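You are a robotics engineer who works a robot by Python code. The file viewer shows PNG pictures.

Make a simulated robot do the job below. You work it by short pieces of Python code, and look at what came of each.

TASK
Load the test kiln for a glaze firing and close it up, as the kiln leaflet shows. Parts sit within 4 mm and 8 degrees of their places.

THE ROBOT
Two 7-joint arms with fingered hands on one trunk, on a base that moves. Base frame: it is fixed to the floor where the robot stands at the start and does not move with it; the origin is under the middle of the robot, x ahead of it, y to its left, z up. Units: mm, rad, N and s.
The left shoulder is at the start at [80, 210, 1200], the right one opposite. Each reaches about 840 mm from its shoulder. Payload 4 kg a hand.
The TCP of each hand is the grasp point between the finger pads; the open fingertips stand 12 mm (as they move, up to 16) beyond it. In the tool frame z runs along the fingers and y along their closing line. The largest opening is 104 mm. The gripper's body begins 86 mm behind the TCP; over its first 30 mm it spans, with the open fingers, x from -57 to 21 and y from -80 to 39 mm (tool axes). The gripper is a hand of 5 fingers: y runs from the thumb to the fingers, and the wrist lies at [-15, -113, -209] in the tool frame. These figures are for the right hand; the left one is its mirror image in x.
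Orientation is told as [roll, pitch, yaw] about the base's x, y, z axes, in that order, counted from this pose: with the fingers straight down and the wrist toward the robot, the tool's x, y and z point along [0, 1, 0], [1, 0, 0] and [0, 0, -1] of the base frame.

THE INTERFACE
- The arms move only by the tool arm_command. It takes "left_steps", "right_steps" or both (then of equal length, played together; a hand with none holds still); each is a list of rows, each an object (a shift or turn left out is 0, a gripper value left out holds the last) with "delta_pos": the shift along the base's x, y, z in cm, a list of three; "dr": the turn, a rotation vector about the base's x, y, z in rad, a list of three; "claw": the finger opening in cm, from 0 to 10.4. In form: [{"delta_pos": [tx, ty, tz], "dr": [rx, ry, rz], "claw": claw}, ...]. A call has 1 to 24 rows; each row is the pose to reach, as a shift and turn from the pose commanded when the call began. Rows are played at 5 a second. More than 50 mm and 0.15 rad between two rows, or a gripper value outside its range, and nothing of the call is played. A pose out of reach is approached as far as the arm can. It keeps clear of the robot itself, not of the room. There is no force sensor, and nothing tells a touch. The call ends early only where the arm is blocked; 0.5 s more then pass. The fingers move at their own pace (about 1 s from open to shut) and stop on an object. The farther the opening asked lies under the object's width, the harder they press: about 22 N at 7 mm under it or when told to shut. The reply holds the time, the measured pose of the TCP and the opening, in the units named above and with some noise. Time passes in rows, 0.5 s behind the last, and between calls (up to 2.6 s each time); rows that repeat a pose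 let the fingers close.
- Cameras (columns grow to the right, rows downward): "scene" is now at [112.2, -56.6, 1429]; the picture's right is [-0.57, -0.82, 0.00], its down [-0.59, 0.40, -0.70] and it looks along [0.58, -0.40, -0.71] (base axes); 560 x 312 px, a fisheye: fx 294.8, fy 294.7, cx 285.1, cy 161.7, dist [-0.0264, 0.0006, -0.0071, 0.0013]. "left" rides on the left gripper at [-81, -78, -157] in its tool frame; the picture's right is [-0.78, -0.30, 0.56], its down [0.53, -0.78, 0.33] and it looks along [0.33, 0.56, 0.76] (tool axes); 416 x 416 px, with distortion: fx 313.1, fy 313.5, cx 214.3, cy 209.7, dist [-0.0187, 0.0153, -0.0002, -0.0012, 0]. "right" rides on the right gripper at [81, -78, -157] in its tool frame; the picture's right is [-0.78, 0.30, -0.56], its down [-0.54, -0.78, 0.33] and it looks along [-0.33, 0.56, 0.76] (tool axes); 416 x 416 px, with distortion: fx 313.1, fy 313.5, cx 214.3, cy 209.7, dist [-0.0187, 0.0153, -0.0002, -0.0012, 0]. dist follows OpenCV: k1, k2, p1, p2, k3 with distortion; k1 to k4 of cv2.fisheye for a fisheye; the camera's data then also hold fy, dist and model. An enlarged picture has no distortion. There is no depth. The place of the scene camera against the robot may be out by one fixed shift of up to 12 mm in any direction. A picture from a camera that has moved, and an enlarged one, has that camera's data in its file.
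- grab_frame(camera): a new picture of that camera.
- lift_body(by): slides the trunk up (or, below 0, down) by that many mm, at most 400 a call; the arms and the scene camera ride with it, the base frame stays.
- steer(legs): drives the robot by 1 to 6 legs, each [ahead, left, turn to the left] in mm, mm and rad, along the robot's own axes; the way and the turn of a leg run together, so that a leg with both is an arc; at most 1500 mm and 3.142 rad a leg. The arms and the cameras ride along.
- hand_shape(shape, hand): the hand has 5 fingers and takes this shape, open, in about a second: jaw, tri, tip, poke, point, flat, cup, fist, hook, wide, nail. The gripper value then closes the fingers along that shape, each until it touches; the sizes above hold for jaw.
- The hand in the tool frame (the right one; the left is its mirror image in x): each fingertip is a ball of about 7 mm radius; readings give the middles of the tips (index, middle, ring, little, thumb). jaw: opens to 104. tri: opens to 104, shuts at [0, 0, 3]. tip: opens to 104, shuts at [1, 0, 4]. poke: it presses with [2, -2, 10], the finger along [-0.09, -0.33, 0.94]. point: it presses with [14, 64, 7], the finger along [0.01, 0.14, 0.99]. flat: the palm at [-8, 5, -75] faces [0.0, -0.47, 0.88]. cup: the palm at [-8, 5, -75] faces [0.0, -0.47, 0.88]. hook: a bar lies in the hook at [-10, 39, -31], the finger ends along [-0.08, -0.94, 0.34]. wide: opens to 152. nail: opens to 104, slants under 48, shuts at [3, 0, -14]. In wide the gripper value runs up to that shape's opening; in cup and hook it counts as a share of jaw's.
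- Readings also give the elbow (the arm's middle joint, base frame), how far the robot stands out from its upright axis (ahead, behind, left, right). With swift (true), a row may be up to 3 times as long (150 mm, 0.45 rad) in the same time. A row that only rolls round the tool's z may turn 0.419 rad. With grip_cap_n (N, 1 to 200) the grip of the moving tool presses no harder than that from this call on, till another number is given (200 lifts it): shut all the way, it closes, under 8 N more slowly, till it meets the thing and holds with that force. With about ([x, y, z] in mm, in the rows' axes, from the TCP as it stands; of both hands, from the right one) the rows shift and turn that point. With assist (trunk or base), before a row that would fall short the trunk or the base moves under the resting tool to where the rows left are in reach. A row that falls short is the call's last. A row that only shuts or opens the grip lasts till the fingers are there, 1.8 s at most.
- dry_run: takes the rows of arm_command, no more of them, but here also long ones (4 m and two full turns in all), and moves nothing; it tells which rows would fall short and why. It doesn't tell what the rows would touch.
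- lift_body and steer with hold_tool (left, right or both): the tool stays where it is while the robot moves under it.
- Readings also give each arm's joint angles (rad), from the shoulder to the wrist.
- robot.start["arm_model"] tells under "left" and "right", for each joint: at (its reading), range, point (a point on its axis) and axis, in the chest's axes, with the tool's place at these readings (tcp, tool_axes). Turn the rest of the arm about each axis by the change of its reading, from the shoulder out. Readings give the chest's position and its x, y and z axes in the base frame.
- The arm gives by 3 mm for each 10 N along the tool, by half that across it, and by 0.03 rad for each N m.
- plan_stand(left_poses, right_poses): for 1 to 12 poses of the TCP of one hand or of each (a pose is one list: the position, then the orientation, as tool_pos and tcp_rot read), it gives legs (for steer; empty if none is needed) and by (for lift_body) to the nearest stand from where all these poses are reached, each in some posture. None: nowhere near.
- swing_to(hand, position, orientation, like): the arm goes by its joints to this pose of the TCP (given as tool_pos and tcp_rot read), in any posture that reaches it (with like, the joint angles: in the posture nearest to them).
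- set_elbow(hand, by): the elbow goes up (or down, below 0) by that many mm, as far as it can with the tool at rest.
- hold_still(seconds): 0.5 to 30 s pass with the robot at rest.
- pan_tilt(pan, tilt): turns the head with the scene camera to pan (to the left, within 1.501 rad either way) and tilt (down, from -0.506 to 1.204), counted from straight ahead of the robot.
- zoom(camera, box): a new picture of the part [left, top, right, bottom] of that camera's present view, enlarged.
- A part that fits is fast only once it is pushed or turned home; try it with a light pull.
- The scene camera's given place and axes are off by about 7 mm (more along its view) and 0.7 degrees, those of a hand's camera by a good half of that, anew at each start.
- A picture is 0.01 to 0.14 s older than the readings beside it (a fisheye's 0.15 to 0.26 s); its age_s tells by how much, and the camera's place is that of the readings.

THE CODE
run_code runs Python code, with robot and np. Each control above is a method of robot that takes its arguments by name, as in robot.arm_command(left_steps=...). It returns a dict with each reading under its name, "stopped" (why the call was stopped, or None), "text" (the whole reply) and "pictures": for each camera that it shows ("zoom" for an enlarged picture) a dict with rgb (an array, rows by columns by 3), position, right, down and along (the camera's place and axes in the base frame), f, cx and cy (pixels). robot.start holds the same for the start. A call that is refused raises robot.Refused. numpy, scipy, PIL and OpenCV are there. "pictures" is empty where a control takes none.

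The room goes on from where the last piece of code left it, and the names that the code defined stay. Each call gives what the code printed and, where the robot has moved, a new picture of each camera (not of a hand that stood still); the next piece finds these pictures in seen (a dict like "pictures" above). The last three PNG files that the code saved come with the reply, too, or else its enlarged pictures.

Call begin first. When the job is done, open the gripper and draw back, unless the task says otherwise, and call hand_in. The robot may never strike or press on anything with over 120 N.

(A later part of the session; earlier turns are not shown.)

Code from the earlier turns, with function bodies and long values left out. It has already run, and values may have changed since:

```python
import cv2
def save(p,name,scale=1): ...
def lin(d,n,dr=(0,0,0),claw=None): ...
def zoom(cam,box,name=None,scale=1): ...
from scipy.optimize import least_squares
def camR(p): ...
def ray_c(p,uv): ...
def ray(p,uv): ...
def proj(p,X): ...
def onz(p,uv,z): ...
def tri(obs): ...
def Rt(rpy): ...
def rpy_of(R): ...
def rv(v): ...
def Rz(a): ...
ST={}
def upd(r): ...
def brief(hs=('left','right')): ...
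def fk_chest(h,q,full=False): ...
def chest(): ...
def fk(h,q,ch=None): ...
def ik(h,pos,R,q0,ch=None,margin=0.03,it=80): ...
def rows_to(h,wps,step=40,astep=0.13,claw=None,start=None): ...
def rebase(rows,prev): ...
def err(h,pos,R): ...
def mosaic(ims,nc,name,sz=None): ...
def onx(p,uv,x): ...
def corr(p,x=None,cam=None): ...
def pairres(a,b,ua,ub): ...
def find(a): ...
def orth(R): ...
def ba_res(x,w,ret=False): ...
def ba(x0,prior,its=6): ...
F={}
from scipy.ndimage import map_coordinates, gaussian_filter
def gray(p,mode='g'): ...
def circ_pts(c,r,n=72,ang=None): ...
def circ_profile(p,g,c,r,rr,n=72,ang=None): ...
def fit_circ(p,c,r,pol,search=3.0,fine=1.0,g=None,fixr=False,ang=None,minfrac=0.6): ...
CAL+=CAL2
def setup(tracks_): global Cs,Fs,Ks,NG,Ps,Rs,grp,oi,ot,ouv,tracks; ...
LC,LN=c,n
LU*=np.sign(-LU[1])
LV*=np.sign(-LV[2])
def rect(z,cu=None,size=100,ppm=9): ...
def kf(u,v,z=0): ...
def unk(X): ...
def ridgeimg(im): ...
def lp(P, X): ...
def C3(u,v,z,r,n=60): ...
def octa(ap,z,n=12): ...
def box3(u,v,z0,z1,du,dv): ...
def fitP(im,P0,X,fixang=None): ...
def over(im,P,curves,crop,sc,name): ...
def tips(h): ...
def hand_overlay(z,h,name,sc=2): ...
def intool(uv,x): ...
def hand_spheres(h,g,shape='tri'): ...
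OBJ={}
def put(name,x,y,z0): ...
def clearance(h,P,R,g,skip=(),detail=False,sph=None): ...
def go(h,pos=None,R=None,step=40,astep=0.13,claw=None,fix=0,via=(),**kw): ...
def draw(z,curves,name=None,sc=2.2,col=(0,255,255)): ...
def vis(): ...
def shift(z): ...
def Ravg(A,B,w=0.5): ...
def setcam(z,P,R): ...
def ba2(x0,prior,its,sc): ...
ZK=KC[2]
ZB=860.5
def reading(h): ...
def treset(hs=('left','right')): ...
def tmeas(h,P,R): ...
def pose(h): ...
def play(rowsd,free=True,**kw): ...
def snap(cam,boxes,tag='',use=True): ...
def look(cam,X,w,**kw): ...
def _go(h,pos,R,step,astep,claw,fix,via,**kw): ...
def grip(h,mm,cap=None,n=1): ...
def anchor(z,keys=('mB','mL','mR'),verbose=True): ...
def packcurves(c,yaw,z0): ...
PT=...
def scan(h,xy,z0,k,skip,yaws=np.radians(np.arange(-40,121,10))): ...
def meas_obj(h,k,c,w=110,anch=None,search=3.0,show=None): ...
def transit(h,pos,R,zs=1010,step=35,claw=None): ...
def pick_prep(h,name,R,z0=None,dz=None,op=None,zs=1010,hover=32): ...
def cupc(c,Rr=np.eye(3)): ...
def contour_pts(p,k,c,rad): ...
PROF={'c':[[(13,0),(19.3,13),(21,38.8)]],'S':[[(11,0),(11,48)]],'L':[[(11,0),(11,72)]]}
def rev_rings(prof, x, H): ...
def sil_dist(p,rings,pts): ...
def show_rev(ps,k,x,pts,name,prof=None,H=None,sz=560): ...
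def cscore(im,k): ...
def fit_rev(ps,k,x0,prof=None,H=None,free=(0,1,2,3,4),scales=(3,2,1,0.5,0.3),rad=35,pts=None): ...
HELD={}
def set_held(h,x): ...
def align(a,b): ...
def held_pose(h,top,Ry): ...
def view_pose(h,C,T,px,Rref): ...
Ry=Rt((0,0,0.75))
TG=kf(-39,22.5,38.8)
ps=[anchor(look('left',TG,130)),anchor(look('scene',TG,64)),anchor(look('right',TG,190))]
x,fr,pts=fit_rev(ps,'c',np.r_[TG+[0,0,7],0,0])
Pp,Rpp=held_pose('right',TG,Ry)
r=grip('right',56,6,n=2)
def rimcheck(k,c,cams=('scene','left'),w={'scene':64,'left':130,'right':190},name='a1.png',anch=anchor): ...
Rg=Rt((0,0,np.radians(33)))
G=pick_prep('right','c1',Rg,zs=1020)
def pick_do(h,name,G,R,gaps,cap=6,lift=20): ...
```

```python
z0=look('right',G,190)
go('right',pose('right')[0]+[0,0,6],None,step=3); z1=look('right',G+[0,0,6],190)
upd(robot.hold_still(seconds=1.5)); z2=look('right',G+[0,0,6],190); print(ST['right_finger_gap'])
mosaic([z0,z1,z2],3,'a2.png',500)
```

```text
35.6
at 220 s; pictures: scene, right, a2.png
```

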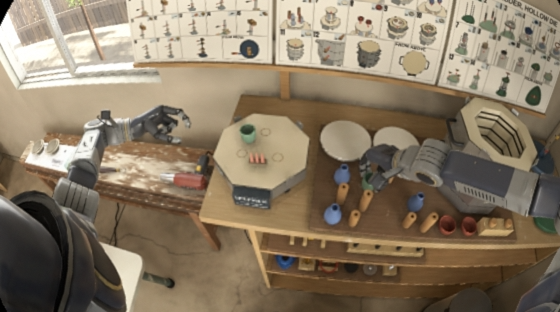

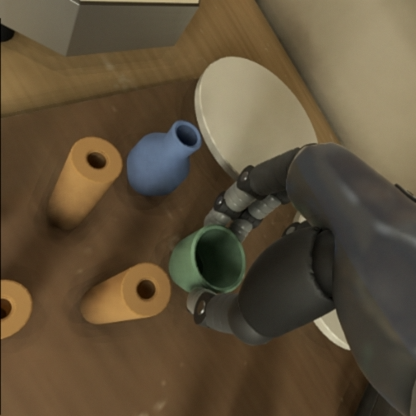

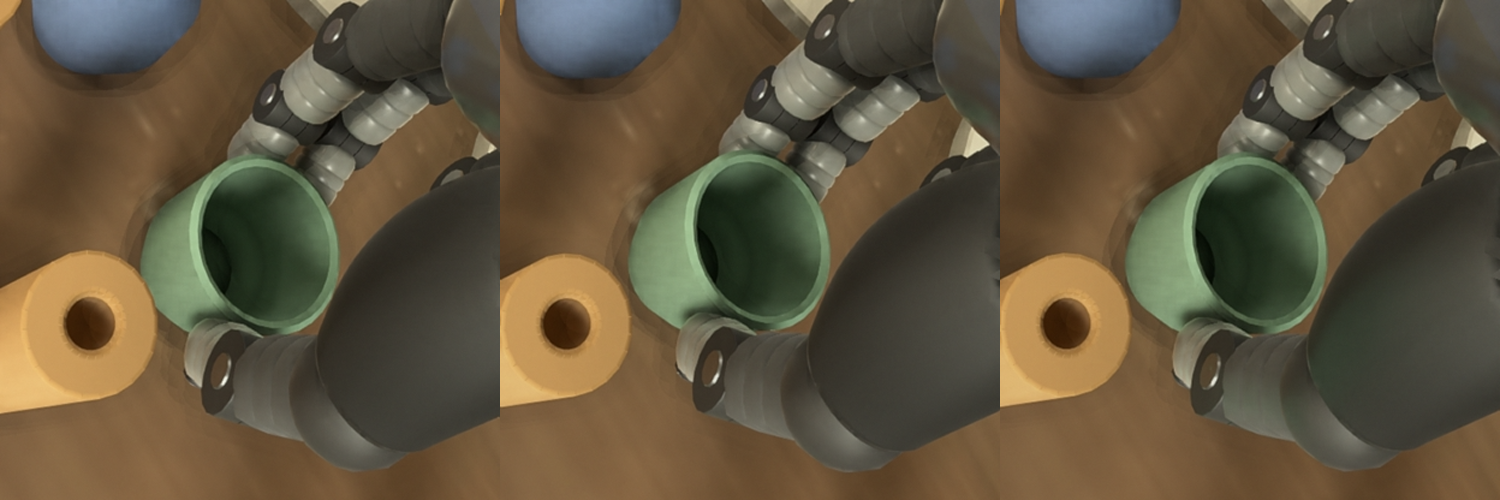

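```python
go('right',G,None,step=3,free=False); r=grip('right',32,6,n=3); print(r['right_finger_gap'],r['right_fingertips'])
z0=look('right',G,190)
go('right',pose('right')[0]+[0,0,6],None,step=3); z1=look('right',G+[0,0,6],190)
upd(robot.hold_still(seconds=2)); z2=look('right',G+[0,0,6],190); print(ST['right_finger_gap'])
mosaic([z0,z1,z2],3,'a2.png',500)
```

```text
34.6 [[8.9, 24.5, 4.3], [-8.2, 22.8, 4.1], [-25.3, -6.0, -63.3], [-36.7, -7.1, -68.1], [-0.5, -25.9, 2.5]]
34.6
at 225 s; pictures: scene, a2.png
```

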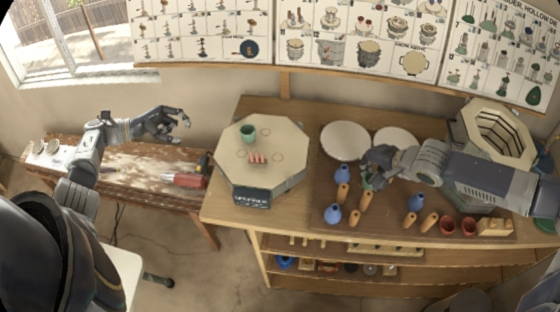

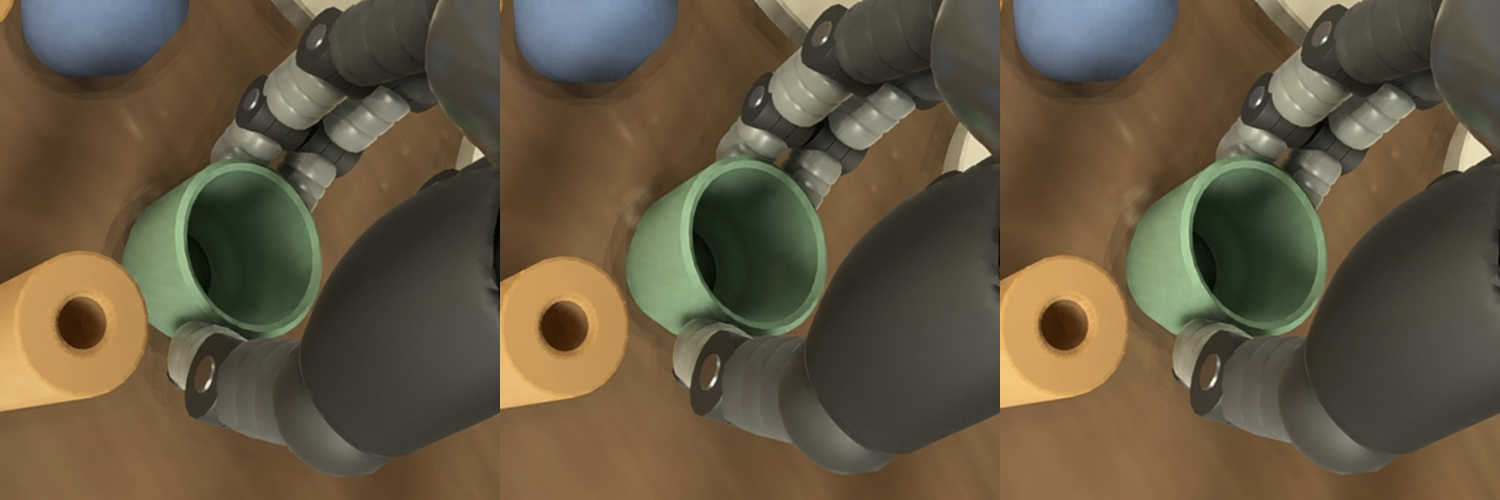

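```python
OBJ.pop('c1',None)
HB={'right':[130,170,310,350],'left':[106,170,286,350]}
def hover_meas(h,k,TG,Ry,hov=7,zs=1020,cams=None,anch=anchor,x0=None):
    Pp,Rpp=held_pose(h,TG+[0,0,hov],Ry); P,R=pose(h)
    via=[((P[0],P[1],zs),R,15)] if P[2]<zs-1 and np.linalg.norm((P-Pp)[:2])>8 else []
    if np.linalg.norm((P-Pp)[:2])>8:
        go(h,(Pp[0],Pp[1],max(zs,Pp[2]+25)),Rpp,via=via,step=30,astep=0.1,fix=1)
    go(h,Pp,Rpp,step=12,astep=0.1,fix=1); print('gap',ST[h+'_finger_gap'])
    return meas_held(h,k,TG,hov,cams,anch)
def meas_held(h,k,TG,hov=7,cams=None,anch=anchor,free=(0,1,2,3,4)):
    o='left' if h=='right' else 'right'; cams=cams or [(o,150),('scene',70),(h,200)]; c=TG-[0,0,PT[k]['H']/2]
    ps=[anch(look(cam,c,w)) for cam,w in cams]
    P,R=pose(h); ax=R@HELD[h]['ax']
    x,fr,pts=fit_rev(ps,k,np.r_[P+R@HELD[h]['top'],-ax[1],ax[0]],free=free); bot=x[:3]-rv([x[3],x[4],0])@[0,0,PT[k]['H']]
    print('top off',x[:3]-TG,'bottom off',bot-TG+[0,0,PT[k]['H']],'tilt',np.degrees(x[3:]),'inl',round(fr,2))
    show_rev(ps,k,x,pts,'a1.png'); return x
def put_down(h,x,TG,Ry,opens,push=0.2,up=60,cap=6):
    if x is not None: set_held(h,x)
    Pp,Rpp=held_pose(h,TG,Ry)
    go(h,Pp+[0,0,3],Rpp,step=3,free=False); go(h,Pp+[0,0,-push],Rpp,step=1.5,free=False)
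    for g in opens: r=grip(h,g,cap,n=2)
    print('open',r[h+'_finger_gap'])
    go(h,pose(h)[0]+[0,0,20],None,step=5); go(h,pose(h)[0]+[0,0,up-20],None,step=12)
PT['c']['H']=38.3; PROF['c']=[[(13,0),(19.3,13),(21,38.3)]]
HELD['right']=dict(top=np.array([0,0,-4.5]),ax=np.array([0,0,-1.]))
TG=kf(39,22.5,38.3); Ry=Rt((0,0,np.radians(27)))
x=hover_meas('right','c',TG,Ry)
```

```text
gap 34.4
left anchor [[0.56, 1.43], [0.64, 1.15]]
scene anchor [[0.51, 0.34], [0.52, 0.45], [0.53, 0.41]]
right anchor [[-0.42, 1.48], [-0.26, 1.36]]
top off [-0.23  2.55  8.18] bottom off [-2.72  3.5   8.27] tilt [1.42 3.72] inl 0.5
at 232 s; pictures: scene, right, a1.png
```

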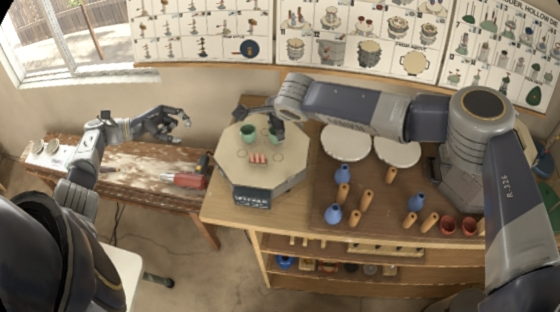

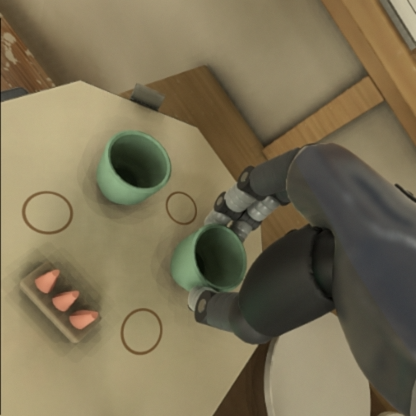

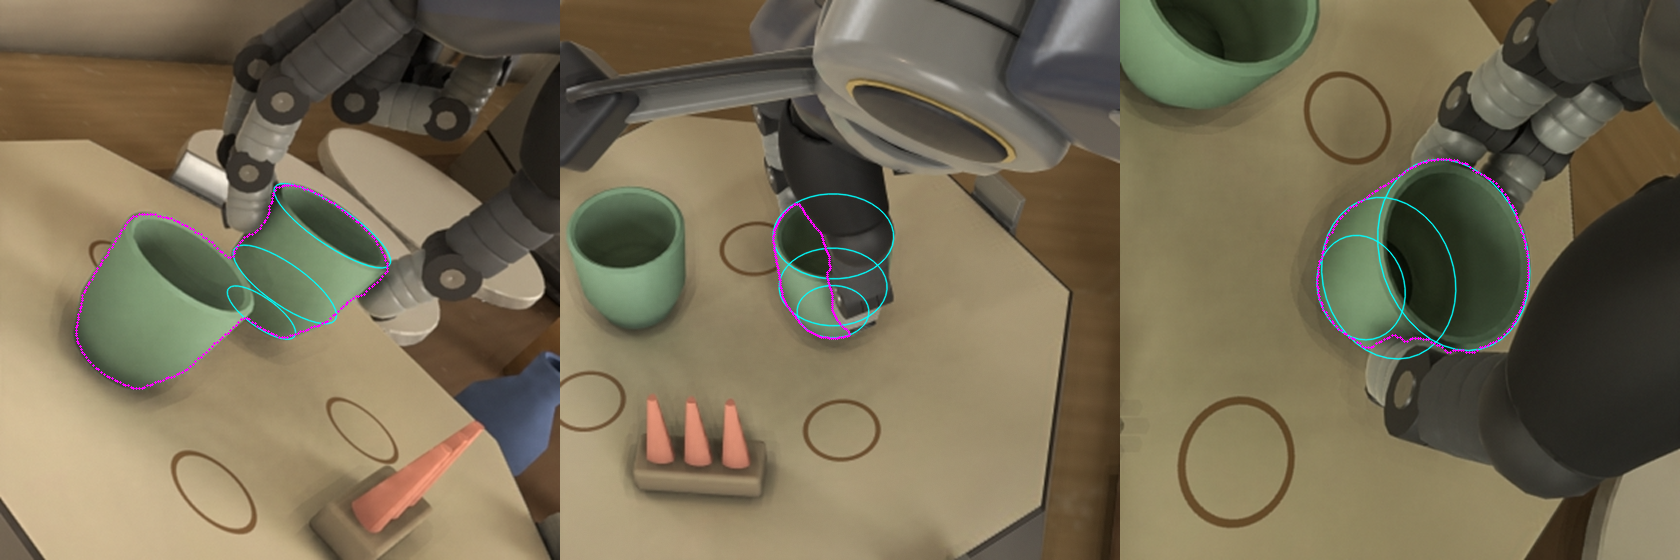

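```python
put_down('right',x,TG,Ry,[44,52])
res=rimcheck('c',TG,cams=('scene','left','right')); put('cR',*TG[:2],ZK)
```

```text
held top [ 2.05  1.32 -5.41] axis [ -2.97   2.68 -57.16]
open 50.8
scene anchor [[0.54, 0.32], [0.53, 0.38], [0.56, 0.34]]
scene offset [ 0.22 -0.56] r 17.94 frac 0.78
left anchor [[0.64, 1.13]]
left offset [0.19 0.05] r 17.42 frac 0.74
right anchor [[-0.54, 1.39], [0.05, 1.56]]
right offset [ 0.5  -0.55] r 18.04 frac 1.00
at 239 s; pictures: scene, right, a1.png
```

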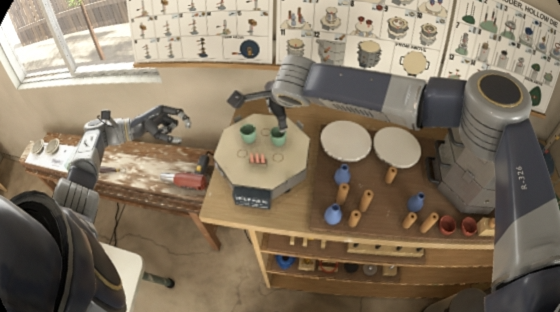

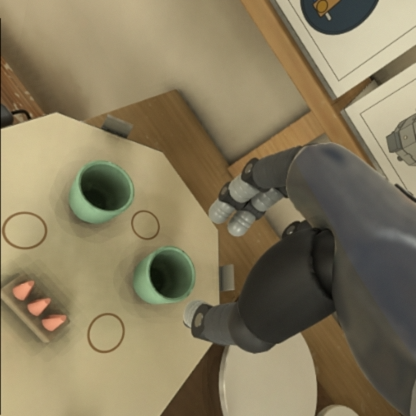

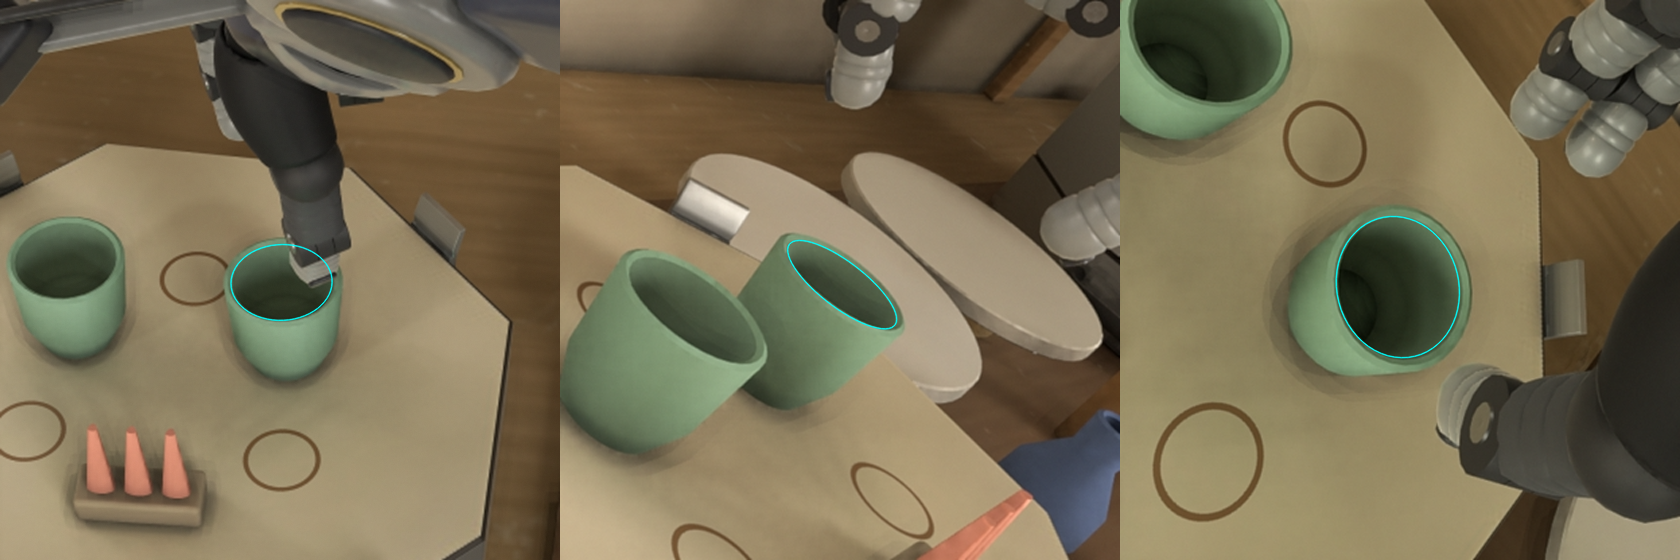

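```python
def edge_pts(p,c,r,pol,fine,ang=None,g=None,thr=0.12):
    g=gray(p) if g is None else g; st=0.1; rr=np.arange(-fine-2,fine+2,st); prof,ok,a=circ_profile(p,g,c,r,rr,n=120,ang=ang)
    k=max(2,int(0.6*np.linalg.norm(c-p['position'])/p['f']/st)); d=np.roll(prof,-k,1)-np.roll(prof,k,1); sc=np.abs(d) if pol==0 else d*pol
    sc=np.where(np.abs(rr)<=fine,sc,-9); j=sc.argmax(1); good=ok&(sc.max(1)>thr)&(np.abs(rr[j])<fine-0.15)
    X=np.array(c)+(r+rr[j])[:,None]*np.c_[np.cos(a),np.sin(a),0*a]
    return proj(p,X[good]) if good.any() else np.zeros((0,2))
def fit_disc(ps,c,r,th,fines=(4,2,1),free=(0,1,2,3,4)):
    """silhouette of a bright disc: far half = top edge, near half = bottom edge. x: cx,cy,ztop,r,thickness"""
    x=np.array([*c,r,th],float); gs=[gray(p) for p in ps]; free=list(free)
    for fine in fines:
        D=[]
        for p,g in zip(ps,gs):
            d=x[:2]-p['position'][:2]; a0=np.arctan2(d[1],d[0]); an=np.radians(np.arange(-70,71,3))
            for side in(0,1):
                uv=edge_pts(p,x[:3]-[0,0,side*x[4]],x[3],-1,fine,ang=a0+an+np.pi*side,g=g)
                if len(uv): D.append((p,uv,side))
        def rs(y):
            xx=x.copy(); xx[free]=y
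            return np.concatenate([np.linalg.norm(onz(p,uv,xx[2]-s*xx[4])[:,:2]-xx[:2],axis=1)-xx[3] for p,uv,s in D])
        s=least_squares(rs,x[free],loss='cauchy',f_scale=0.4); x[free]=s.x
    return x,len(s.fun),np.median(np.abs(s.fun))
for nm,c in(('H2',(775,-516,888)),('H1',(762,-368,888))):
    ps=[corr(z) for z in CAL if (lambda uv:0<uv[0]<z['rgb'].shape[1] and 0<uv[1]<z['rgb'].shape[0])(proj(corr(z),c)) and (np.array(c)-z['position'])@z['along']>50]
    xx,n,m=fit_disc(ps,np.array(c,float),72,8,fines=(8,4,2,1)); print(nm,xx,n,m,len(ps)); F[nm]=xx[:3]
    OBJ[nm]=[(xx[0],xx[1],72,xx[2]-8,xx[2]),(xx[0],xx[1],40,ZB,xx[2])]
PT['S'].update(open=29,dz=-4); PT['L'].update(open=29)
print('S2',scan('right',F['S2'],ZB,'S',['S2']));print('S3',scan('right',F['S3'],ZB,'S',['S3']))
print('S1 R',scan('right',F['S1'],ZB,'S',['S1'],yaws=np.radians(np.arange(-100,181,10))));print('S1 L',scan('left',F['S1'],ZB,'S',['S1'],yaws=np.radians(np.arange(-180,101,10))))
```

```text
H2 [ 777.18 -517.78  892.79   72.03    7.22] 1134 0.29535899809621924 17
H1 [ 768.48 -367.98  892.25   72.1     7.36] 1461 0.31495280088562083 26
S2 -40:3H2 -30:3H2 -20:4H2 -10:5H2 0:3H2 10:3H2 20:3H2 30:4H2 40:5H2 50:8H2 60:6ri 70:-6ri 80:-14ri 90:-18ri 100:-18ri 110:-14ri 120:-6ri
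S3 -40:-3L3 -30:-0L3 -20:-1v3 -10:-4v3 0:-4v3 10:0v3 20:5v3 30:8v3 40:9v3 50:5L3 60:-1L3 70:-6L3 80:-9L3 90:-8L3 100:-4L3 110:-8ri 120:-11ri
S1 R -100:-2v1 -90:-3v1 -80:-1v1 -70:2v1 -60:-0L2 -50:-4L2 -40:-5L2 -30:-6L2 -20:-12L2 -10:-12L2 0:-9L2 10:-2L2 20:-4L2 30:-3L2 40:-2L1 50:-3L1 60:0v1 70:-1v1 80:0v1 90:-5v1 100:-8v1 110:-7v1 120:-2v1 130:1L2 140:-4L2 150:-7L2 160:-7L2 170:-4L2 180:1L2
S1 L -180:1L2 -170:7L2 -160:9L1 -150:7L1 -140:6L1 -130:8L2 -120:6v1 -110:2v1 -100:-2v1 -90:-3v1 -80:-3L2 -70:-4L2 -60:-2L2 -50:-9L2 -40:-12L2 -30:-12L2 -20:-6L2 -10:-5L2 0:-4L2 10:-0L2 20:-3L1 30:-2L1 40:2L1 50:1v1 60:-3v1 70:-7v1 80:-8v1 90:-4v1 100:-0v1
at 239 s; pictures: none, as the robot has not moved
```

```python
q=np.array(ST['left_joint angles'])
for P_,y in [((560,-100,1030),-0.6),((560,-250,1030),-1.4),((533,-410,1000),-2.2),((533,-410,904),-2.27),((533,-410,904),-2.7),((648,-201,963),-1.75)]:
    q,e=ik('left',P_,Rt((0,0,y)),q); print(P_,y,q,round(e,1),fk('left',q)[2][3])
q=np.array(ST['right_joint angles'])
for P_,y in [(F['mB']+[0,0,44],0.08),(F['mL']+[0,0,44],1.0),(F['mL']+[0,0,44],1.75)]:
    q,e=ik('right',P_,Rt((0,0,y)),q); print(P_,y,q,round(e,1),fk('right',q)[2][3])
for y in (40,45,50,55): print(y,sorted(clearance('right',[F['S2'][0],F['S2'][1],904.5],Rt((0,0,np.radians(y))),29,skip=['S2'],detail=True).items(),key=lambda a:a[1])[:3])
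Rg=Rt((0,0,np.radians(48)))
G=pick_prep('right','S2',Rg,zs=1030)
```

```text
(560, -100, 1030) -0.6 [ 1.32  1.11 -1.49  1.95  1.18 -1.16 -0.04] 0.2 [ 238.68  145.93 1162.5 ]
(560, -250, 1030) -1.4 [ 0.8   1.19 -1.44  1.69  1.56 -1.19 -0.61] 0.2 [ 370.18   94.5  1183.52]
(533, -410, 1000) -2.2 [ 0.13  1.23 -1.4   1.17  1.8  -1.37 -1.25] 0.0 [ 468.15  -63.51 1194.61]
(533, -410, 904) -2.27 [ 0.06  1.09 -1.45  0.97  1.76 -1.29 -1.49] 0.0 [ 454.17  -84.19 1156.38]
(533, -410, 904) -2.7 [-0.15  1.16 -1.44  0.69  1.82 -1.54 -1.92] 0.0 [ 464.84 -140.32 1175.51]
(648, -201, 963) -1.75 [ 0.56  1.19 -1.39  0.99  1.79 -1.38 -1.42] 0.1 [ 415.64   45.19 1182.64]
[ 724.54 -149.98  963.34] 0.08 [-0.47  1.41 -1.83  0.5   1.11 -0.95  1.16] 0.2 [ 464.81 -422.6  1255.6 ]
[ 641.99 -109.07  963.43] 1.0 [-0.26  1.39 -1.74  0.83  1.45 -0.68  0.17] 0.1 [ 481.41 -481.46 1247.58]
[ 641.99 -109.07  963.43] 1.75 [-0.51  1.34 -1.35  0.14  1.96 -1.13 -1.31] 0.1 [ 453.97 -412.33 1226.98]
40 [('H2', np.float64(5.419419004584736)), ('rings', np.float64(32.02365526345132)), ('v3', np.float64(43.58443160864668))]
45 [('H2', np.float64(6.469016071850454)), ('rings', np.float64(25.239826748383145)), ('v3', np.float64(43.49786026557216))]
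50 [('H2', np.float64(7.692148252837567)), ('rings', np.float64(18.468082032681387)), ('v3', np.float64(43.73589198762734))]
55 [('H2', np.float64(9.075864183369347)), ('rings', np.float64(12.001088179098431)), ('v3', np.float64(44.293944006903295))]
note right reading off by [0.2  2.41 4.4 ] [-1.41 -0.07 -5.76]
seen (array([ 676.56, -497.54,  908.5 ]), np.float64(4.003001548260684), 0.04689696247914748, 1.0, 0.5523635269385292) delta [0.56 0.17 0.  ]
clear (np.float64(6.9), 'H2')
at 244 s; pictures: scene, right, a1.png
```

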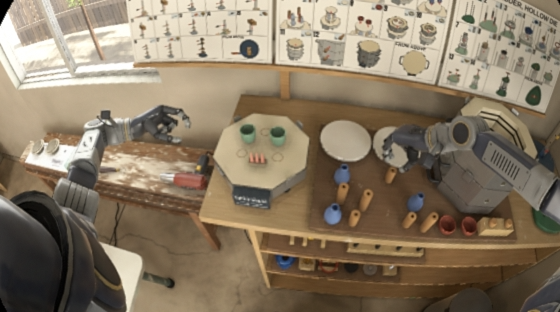

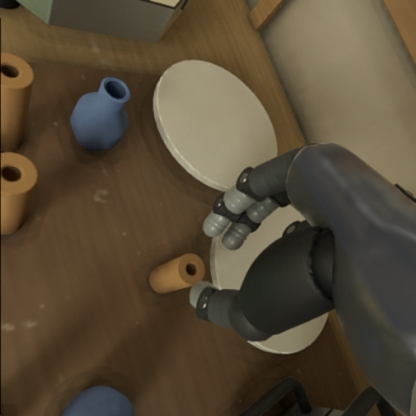

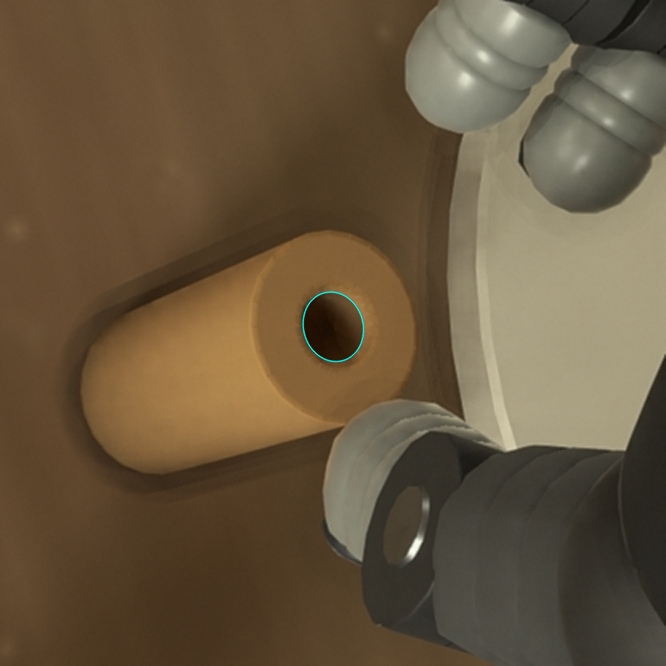

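```python
def inhand(h): return snap(h,[HB[h]])[0]
def pick_do(h,name,G,R,gaps,cap=6,lift=20):
    go(h,G+[0,0,20],R,step=10,fix=1); go(h,G,R,step=7,fix=1)
    zs=[inhand(h)]
    for g in gaps:
        r=grip(h,g,cap,n=2); print(g,'gap',r[h+'_finger_gap'],np.array(r[h+'_fingertips'])[[0,1,4]].tolist()); zs.append(inhand(h))
    if lift:
        go(h,pose(h)[0]+[0,0,lift],None,step=5); print('gap',ST[h+'_finger_gap'])
        zs.append(inhand(h)); OBJ.pop(name,None)
    mosaic(zs,len(zs),'a2.png',450)
pick_do('right','S2',G,Rg,[21,17,13.5],lift=0)
```

```text
21 gap 20.0 [[8.6, 17.6, 3.5], [-9.3, 18.0, 4.4], [-0.1, -18.6, 2.6]]
17 gap 18.2 [[9.1, 16.3, 4.8], [-9.5, 15.8, 3.3], [0.3, -15.0, 2.3]]
13.5 gap 16.8 [[9.1, 16.3, 4.8], [-8.0, 14.1, 3.3], [-0.8, -14.5, 3.2]]
at 249 s; pictures: scene, right, a2.png
```

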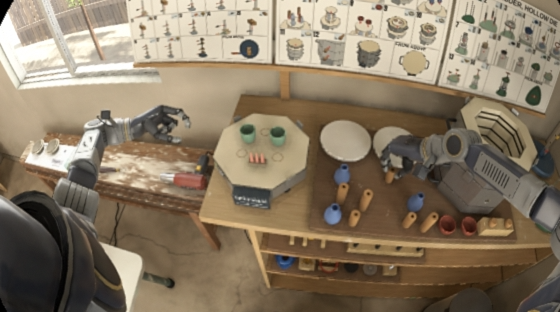

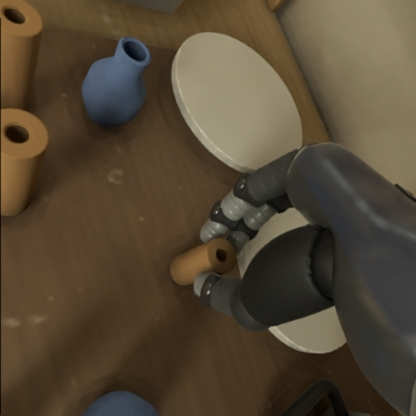

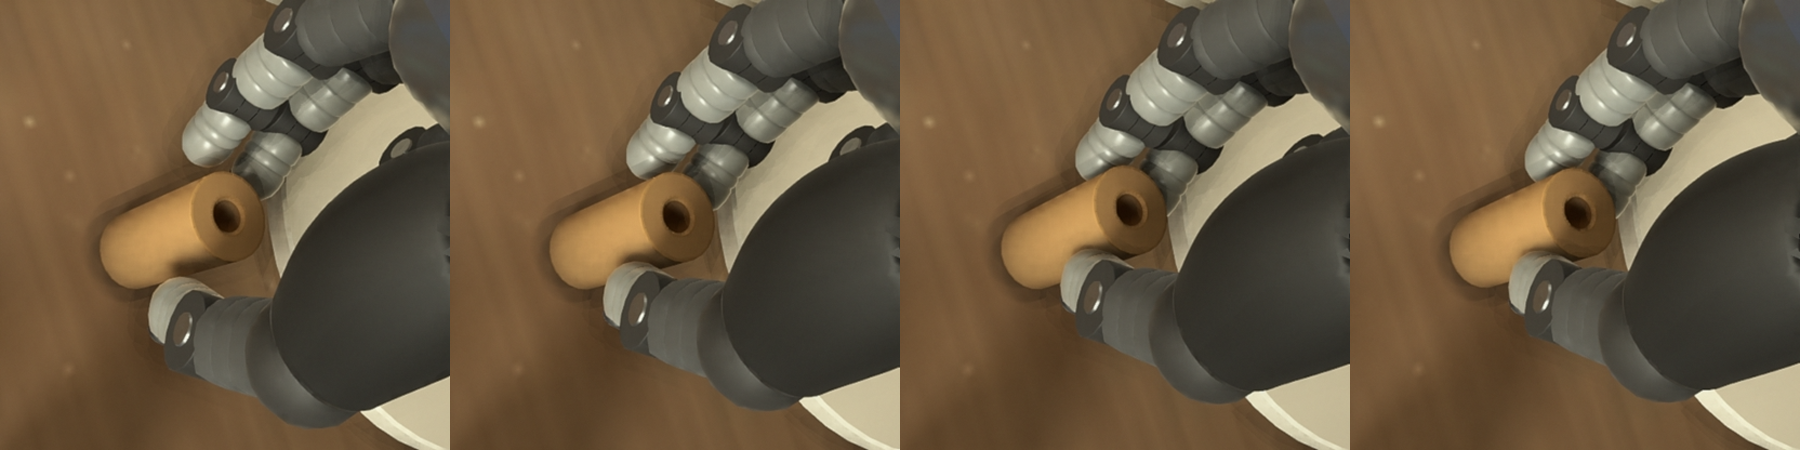

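```python
z0=inhand('right'); go('right',pose('right')[0]+[0,0,20],None,step=5); z1=inhand('right'); OBJ.pop('S2'); mosaic([z0,z1],2,'a2.png',450)
_cs=cscore
def cscore(im,k):
    if k in 'SLp':
        f=gaussian_filter(im.astype(float),(0.8,0.8,0))+4; r,g,b=f[...,0],f[...,1],f[...,2]
        return np.minimum(np.log(r/b)-0.68,np.log(r/g)-0.24)
    return _cs(im,k)
def contour_pts(p,k,c,rad):
    s=cscore(p['rgb'],k); m=(s>0).astype(np.uint8); kk=max(3,int(2.2*p['f']/np.linalg.norm(c-p['position']))|1)
    m=cv2.morphologyEx(m,cv2.MORPH_OPEN,cv2.getStructuringElement(cv2.MORPH_ELLIPSE,(kk,kk)))
    cs,_=cv2.findContours(m,cv2.RETR_LIST,cv2.CHAIN_APPROX_NONE); uv0=proj(p,c); rp=(PT[k]['H']/2+rad*0.7)*p['f']/np.linalg.norm(c-p['position'])
    pts=[c_[:,0,:] for c_ in cs if cv2.contourArea(c_)>150]
    if not pts: return np.zeros((0,2))
    pts=np.concatenate(pts).astype(float); H,W=m.shape
    return pts[(pts[:,0]>1)&(pts[:,0]<W-2)&(pts[:,1]>1)&(pts[:,1]<H-2)&(np.linalg.norm(pts-uv0,axis=1)<rp)][::2]
HELD['right']=dict(top=np.array([0,0.7,-4.]),ax=np.array([0,0,-1.]))
TG=F['mB']+[0,0,47.8]; Ry=Rt((0,0,np.radians(4)))
print([clearance('right',TG+[0,0,-4+d],Ry,27,skip=['kiln']) for d in (0,10,30,80)])
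x=hover_meas('right','S',TG,Ry,zs=1030)
```

```text
[(np.float64(10.8), 'cR'), (np.float64(14.3), 'cR'), (np.float64(27.8), 'leaflet'), (np.float64(40.9), 'leaflet')]
Traceback (most recent call last):
  File "code64", line 20, in <module>
    x=hover_meas('right','S',TG,Ry,zs=1030)
  File "code59", line 9, in hover_meas
    go(h,Pp,Rpp,step=12,astep=0.1,fix=1); print('gap',ST[h+'_finger_gap'])
    ~~^^^^^^^^^^^^^^^^^^^^^^^^^^^^^^^^^^
  File "code35", line 48, in go
    if c['cabinet']<15 or c['leaflet']<15: raise RuntimeError(f'guard {c}')
                                           ^^^^^^^^^^^^^^^^^^^^^^^^^^^^^^^^
RuntimeError: guard {'cabinet': np.float64(733.7506036171063), 'leaflet': np.float64(12.866528357307537)}
at 256 s; pictures: scene, right, a2.png
```

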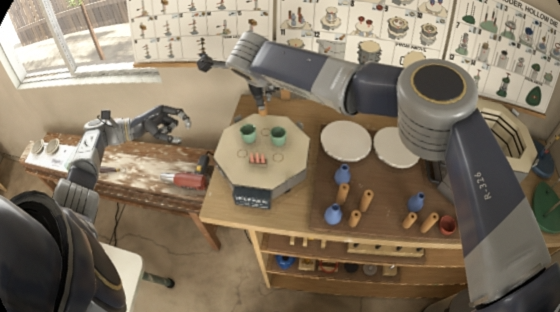

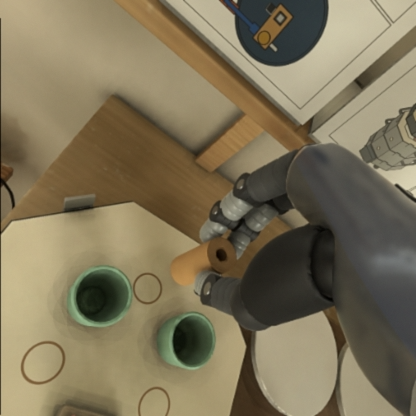

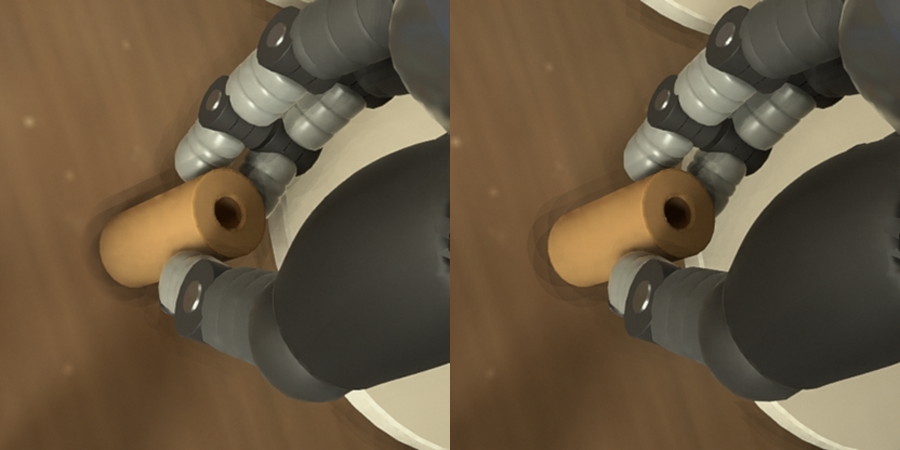

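```python
e1=corr(snap('right',[[120,0,330,210]])[0]); e2=corr(snap('left',[[100,0,330,230]])[0]); e3=corr(snap('scene',[[215,20,335,140]])[0])
mosaic([e1,e2,e3],3,'a1.png',640)
print(LC+LV*225, LC+LV*225-LU*244)
```

```text
[ 838.85 -397.67 1069.74] [ 823.51 -154.15 1069.74]
at 256 s; pictures: a1.png
```

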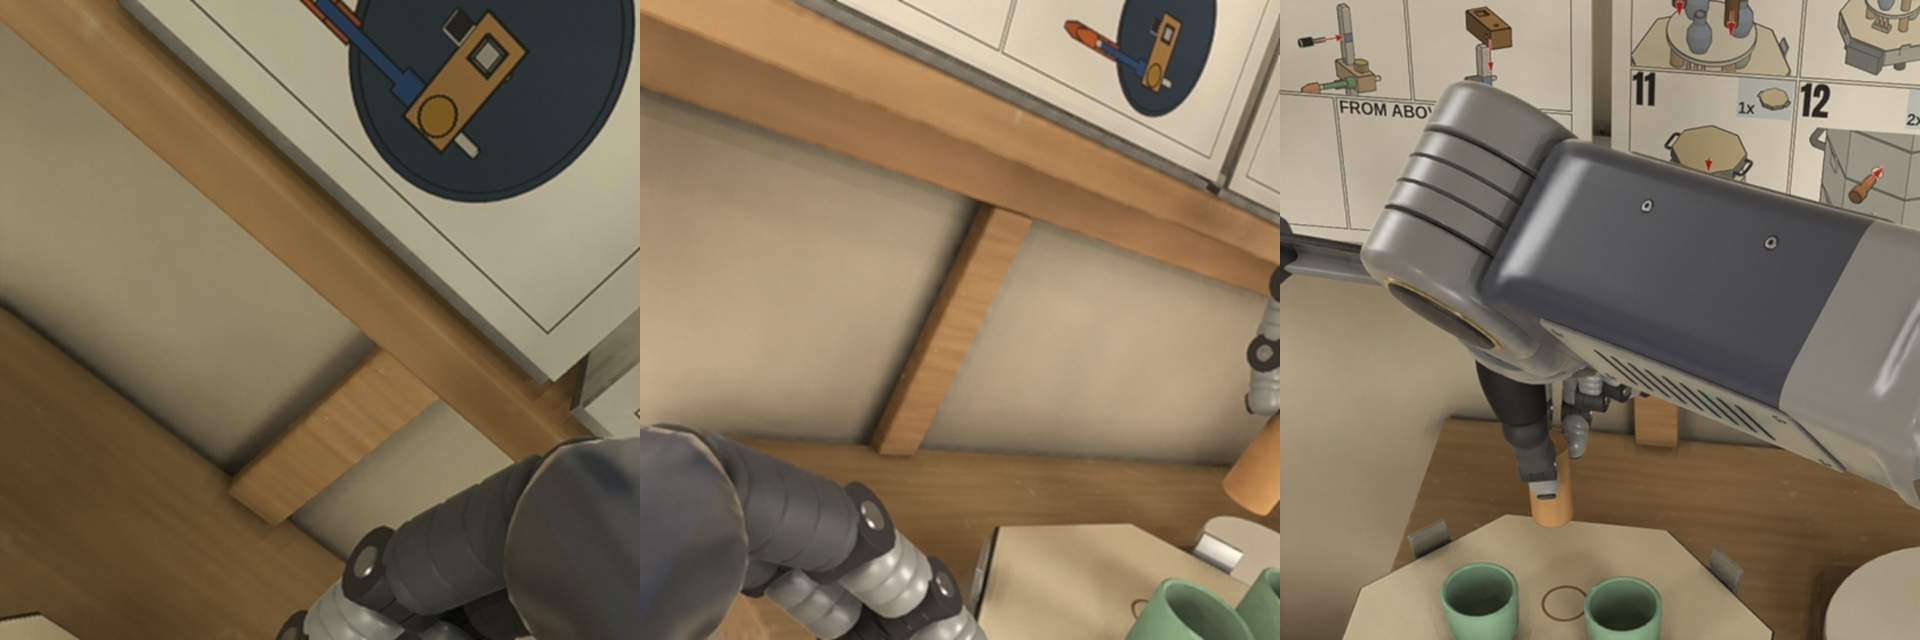

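```python
k1=416/640
print('leaflet corner',tri([(e1,np.array((553,381))*k1),(e2,np.array((1222-640,176))*k1)]))
def line3(pa,ua,pb,ub,ys):
    na=np.cross(*ray(pa,np.array(ua,float))); nb=np.cross(*ray(pb,np.array(ub,float)))
    return [np.linalg.solve(np.array([na,nb,[0,1,0]]),[na@pa['position'],nb@pb['position'],y]) for y in ys]
print('ledge bottom',line3(e1,np.array([(0,25),(520,465)])*k1,e2,np.array([(0,25),(640,262)])*k1,(-50,-150)))
print('ledge top',line3(e1,np.array([(50,0),(560,438)])*k1,e2,np.array([(105,0),(640,225)])*k1,(-50,-150)))
```

```text
leaflet corner (array([ 821.68, -148.05, 1077.19]), [0.5, 0.5])
ledge bottom [array([ 813.83,  -50.  , 1054.12]), array([ 819.75, -150.  , 1055.35])]
ledge top [array([ 809.81,  -50.  , 1068.68]), array([ 817.  , -150.  , 1070.04])]
at 256 s; pictures: none, as the robot has not moved
```

```python
def clearance(h,P,R,g,skip=(),detail=False,sph=None):
    s=hand_spheres(h,g) if sph is None else sph; X=np.array(P)+s[:,:3]@R.T; r=s[:,3]; res={}
    for k,cy in OBJ.items():
        if k in skip: continue
        m=1e9
        for x,y,rr,z0,z1 in cy:
            dr=np.hypot(X[:,0]-x,X[:,1]-y)-rr; dz=np.maximum(z0-X[:,2],X[:,2]-z1)
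            d=np.where((dr>0)&(dz>0),np.hypot(dr,dz),np.maximum(dr,dz))-r; m=min(m,d.min())
        res[k]=float(m)
    d=np.maximum(np.maximum(np.array([240,-1400,1255])-X,X-np.array([660,-965,2200])),0); res['cabinet']=float((np.linalg.norm(d,axis=1)-r).min())
    dx=(815-0.063*(X[:,1]+150)+0.27*np.maximum(X[:,2]-1075,0)-X[:,0])*0.96; dz=1052-X[:,2]
    res['leaflet']=float((np.where((dx>0)&(dz>0),np.hypot(dx,dz),np.maximum(dx,dz))-r).min())
    k=min(res,key=res.get)
    return res if detail else (round(res[k],1),k)
x=hover_meas('right','S',TG,Ry,zs=1030)
```

```text
gap 16.4
left anchor [[0.71, 1.13]]
scene anchor [[0.57, 0.41], [0.56, 0.47], [0.58, 0.45]]
right anchor [[0.77, 1.64]]
top off [2.08 2.95 8.04] bottom off [1.88 1.96 8.06] tilt [-1.18  0.23] inl 0.32
at 258 s; pictures: scene, right, a1.png
```

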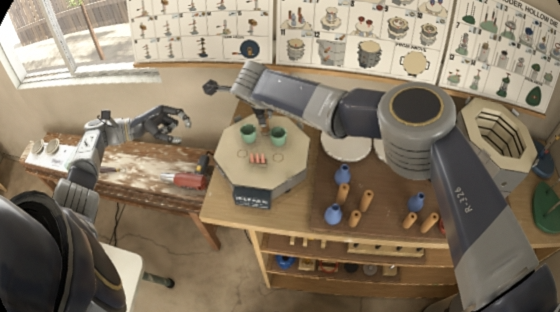

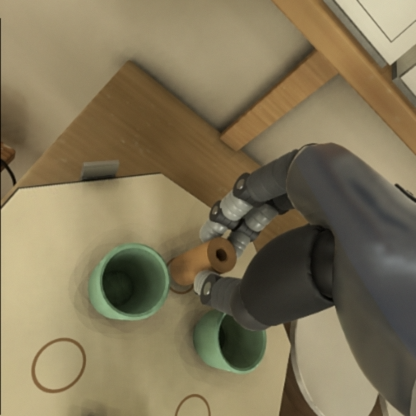

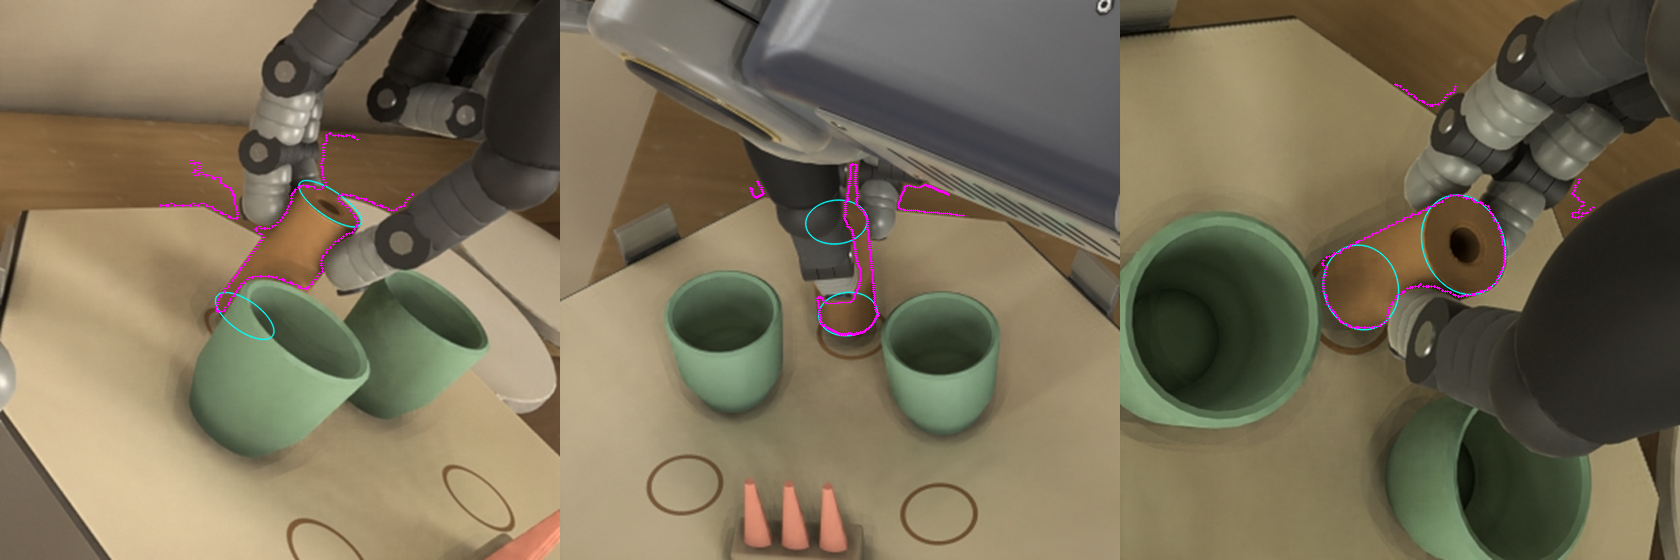

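```python
put_down('right',x,TG,Ry,[22,28])
res=rimcheck('S',TG,cams=('scene','left','right')); put('SB',*TG[:2],ZK)
```

```text
held top [ 2.6   2.78 -5.82] axis [  1.18   0.32 -57.29]
open 26.9
scene anchor [[0.71, 0.49], [0.57, 0.52]]
scene offset [-0.85  0.26] r 3.80 frac 0.99
left anchor None
left offset [-1.96  0.11] r 3.35 frac 0.93
right anchor [[0.96, 1.73]]
right offset [-0.46  0.34] r 3.91 frac 1.00
at 265 s; pictures: scene, right, a1.png
```

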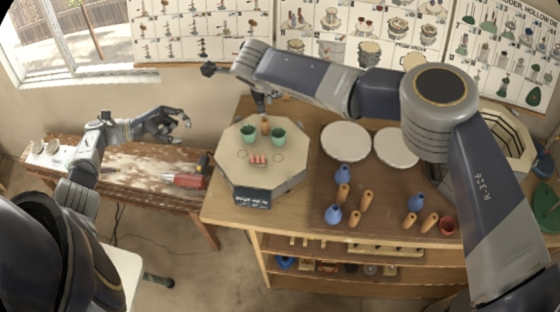

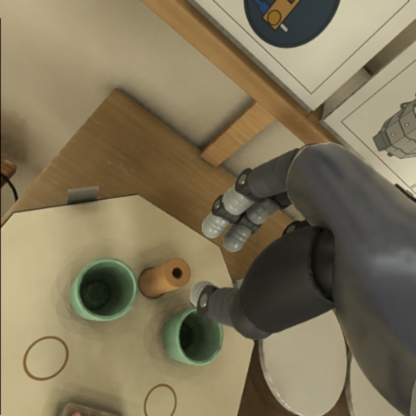

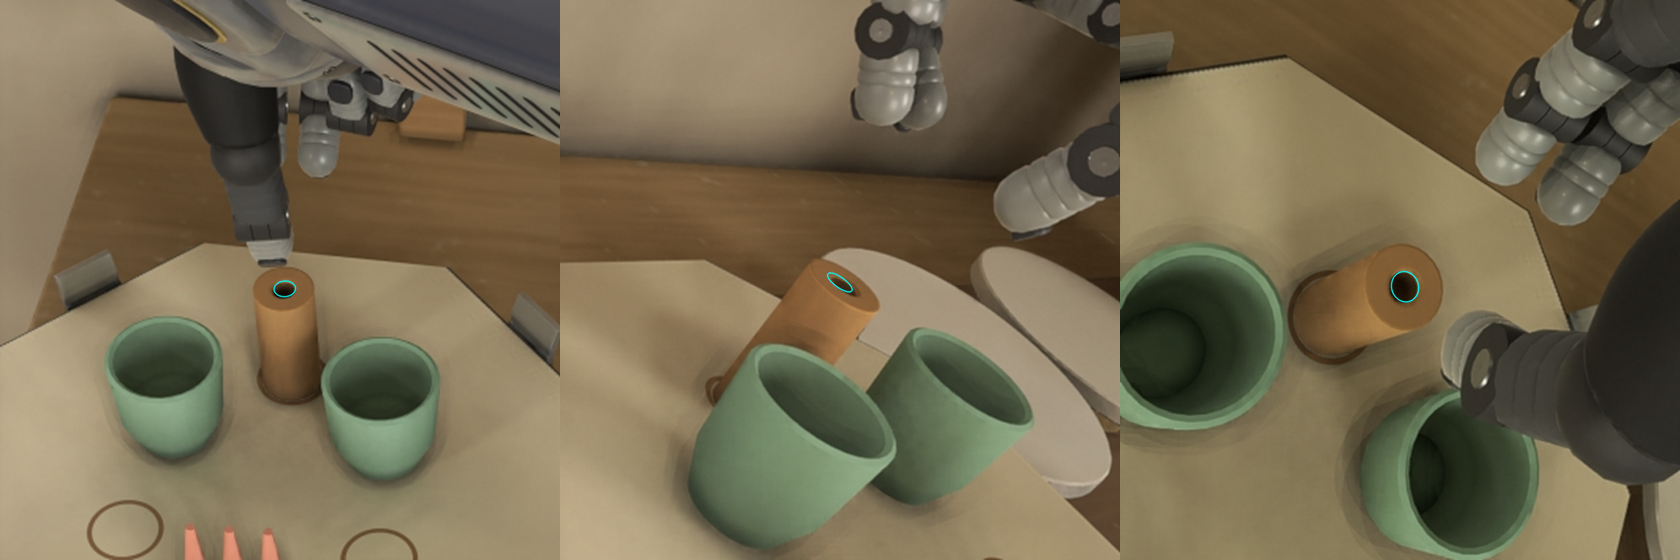

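```python
Rg=Rt((0,0,np.radians(36)))
G=pick_prep('right','S3',Rg,zs=1030,hover=45)
print(sorted(clearance('right',G,Rg,29,skip=['S3'],detail=True).items(),key=lambda a:a[1])[:3])
```

```text
seen (array([ 550.69, -549.79,  908.5 ]), np.float64(3.9723290800662716), 0.05363802102578249, 1.0, 0.48694792924770836) delta [ 0.17 -0.16  0.  ]
clear (8.3, 'v3')
[('v3', 8.268707262243069), ('L3', 13.119641117931634), ('L2', 68.50013993152477)]
at 272 s; pictures: scene, right, a1.png
```

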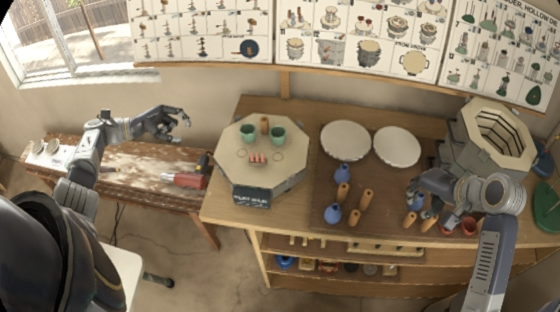

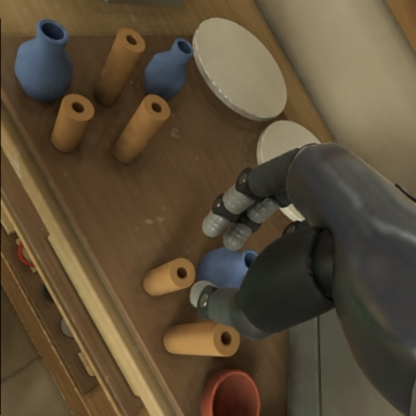

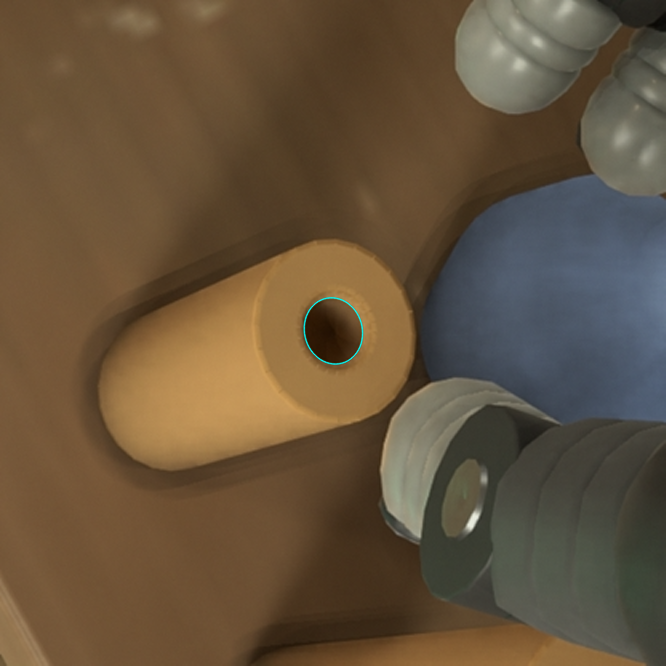

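```python
pick_do('right','S3',G+Rg@[0,-0.7,0],Rg,[20,13.5],lift=30)
HELD['right']=dict(top=np.array([0,0.7,-4.]),ax=np.array([0,0,-1.]))
TG=F['mL']+[0,0,47.8]; Ry=Rt((0,0,np.radians(90)))
print([clearance('right',TG+[0,0,-4+d],Ry,27,skip=['kiln']) for d in (0,10,30,80)])
go('right',pose('right')[0]+[0,0,100],None,step=15)
print(robot.dry_run(right_steps=rows_to('right',[(TG+[0,0,65],Ry),(TG+[0,0,-4],Ry)],step=60,astep=0.3))['text'])
```

```text
20 gap 19.2 [[8.7, 16.3, 4.4], [-8.9, 16.4, 2.4], [0.0, -16.2, 2.9]]
13.5 gap 19.2 [[8.2, 15.8, 3.9], [-9.4, 16.5, 4.2], [-0.5, -16.4, 2.7]]
gap 19.7
[(12.3, 'pack'), (15.7, 'pack'), (28.3, 'pack'), (73.8, 'pack')]
every row is in reach
right fingertips at the last pose, as now bent (base frame): [[634.0, -93.0, 959.0], [651.0, -93.0, 960.0], [666.0, -114.0, 1025.0], [678.0, -115.0, 1031.0], [642.0, -125.0, 961.0]]
at 280 s; pictures: scene, right, a2.png
```

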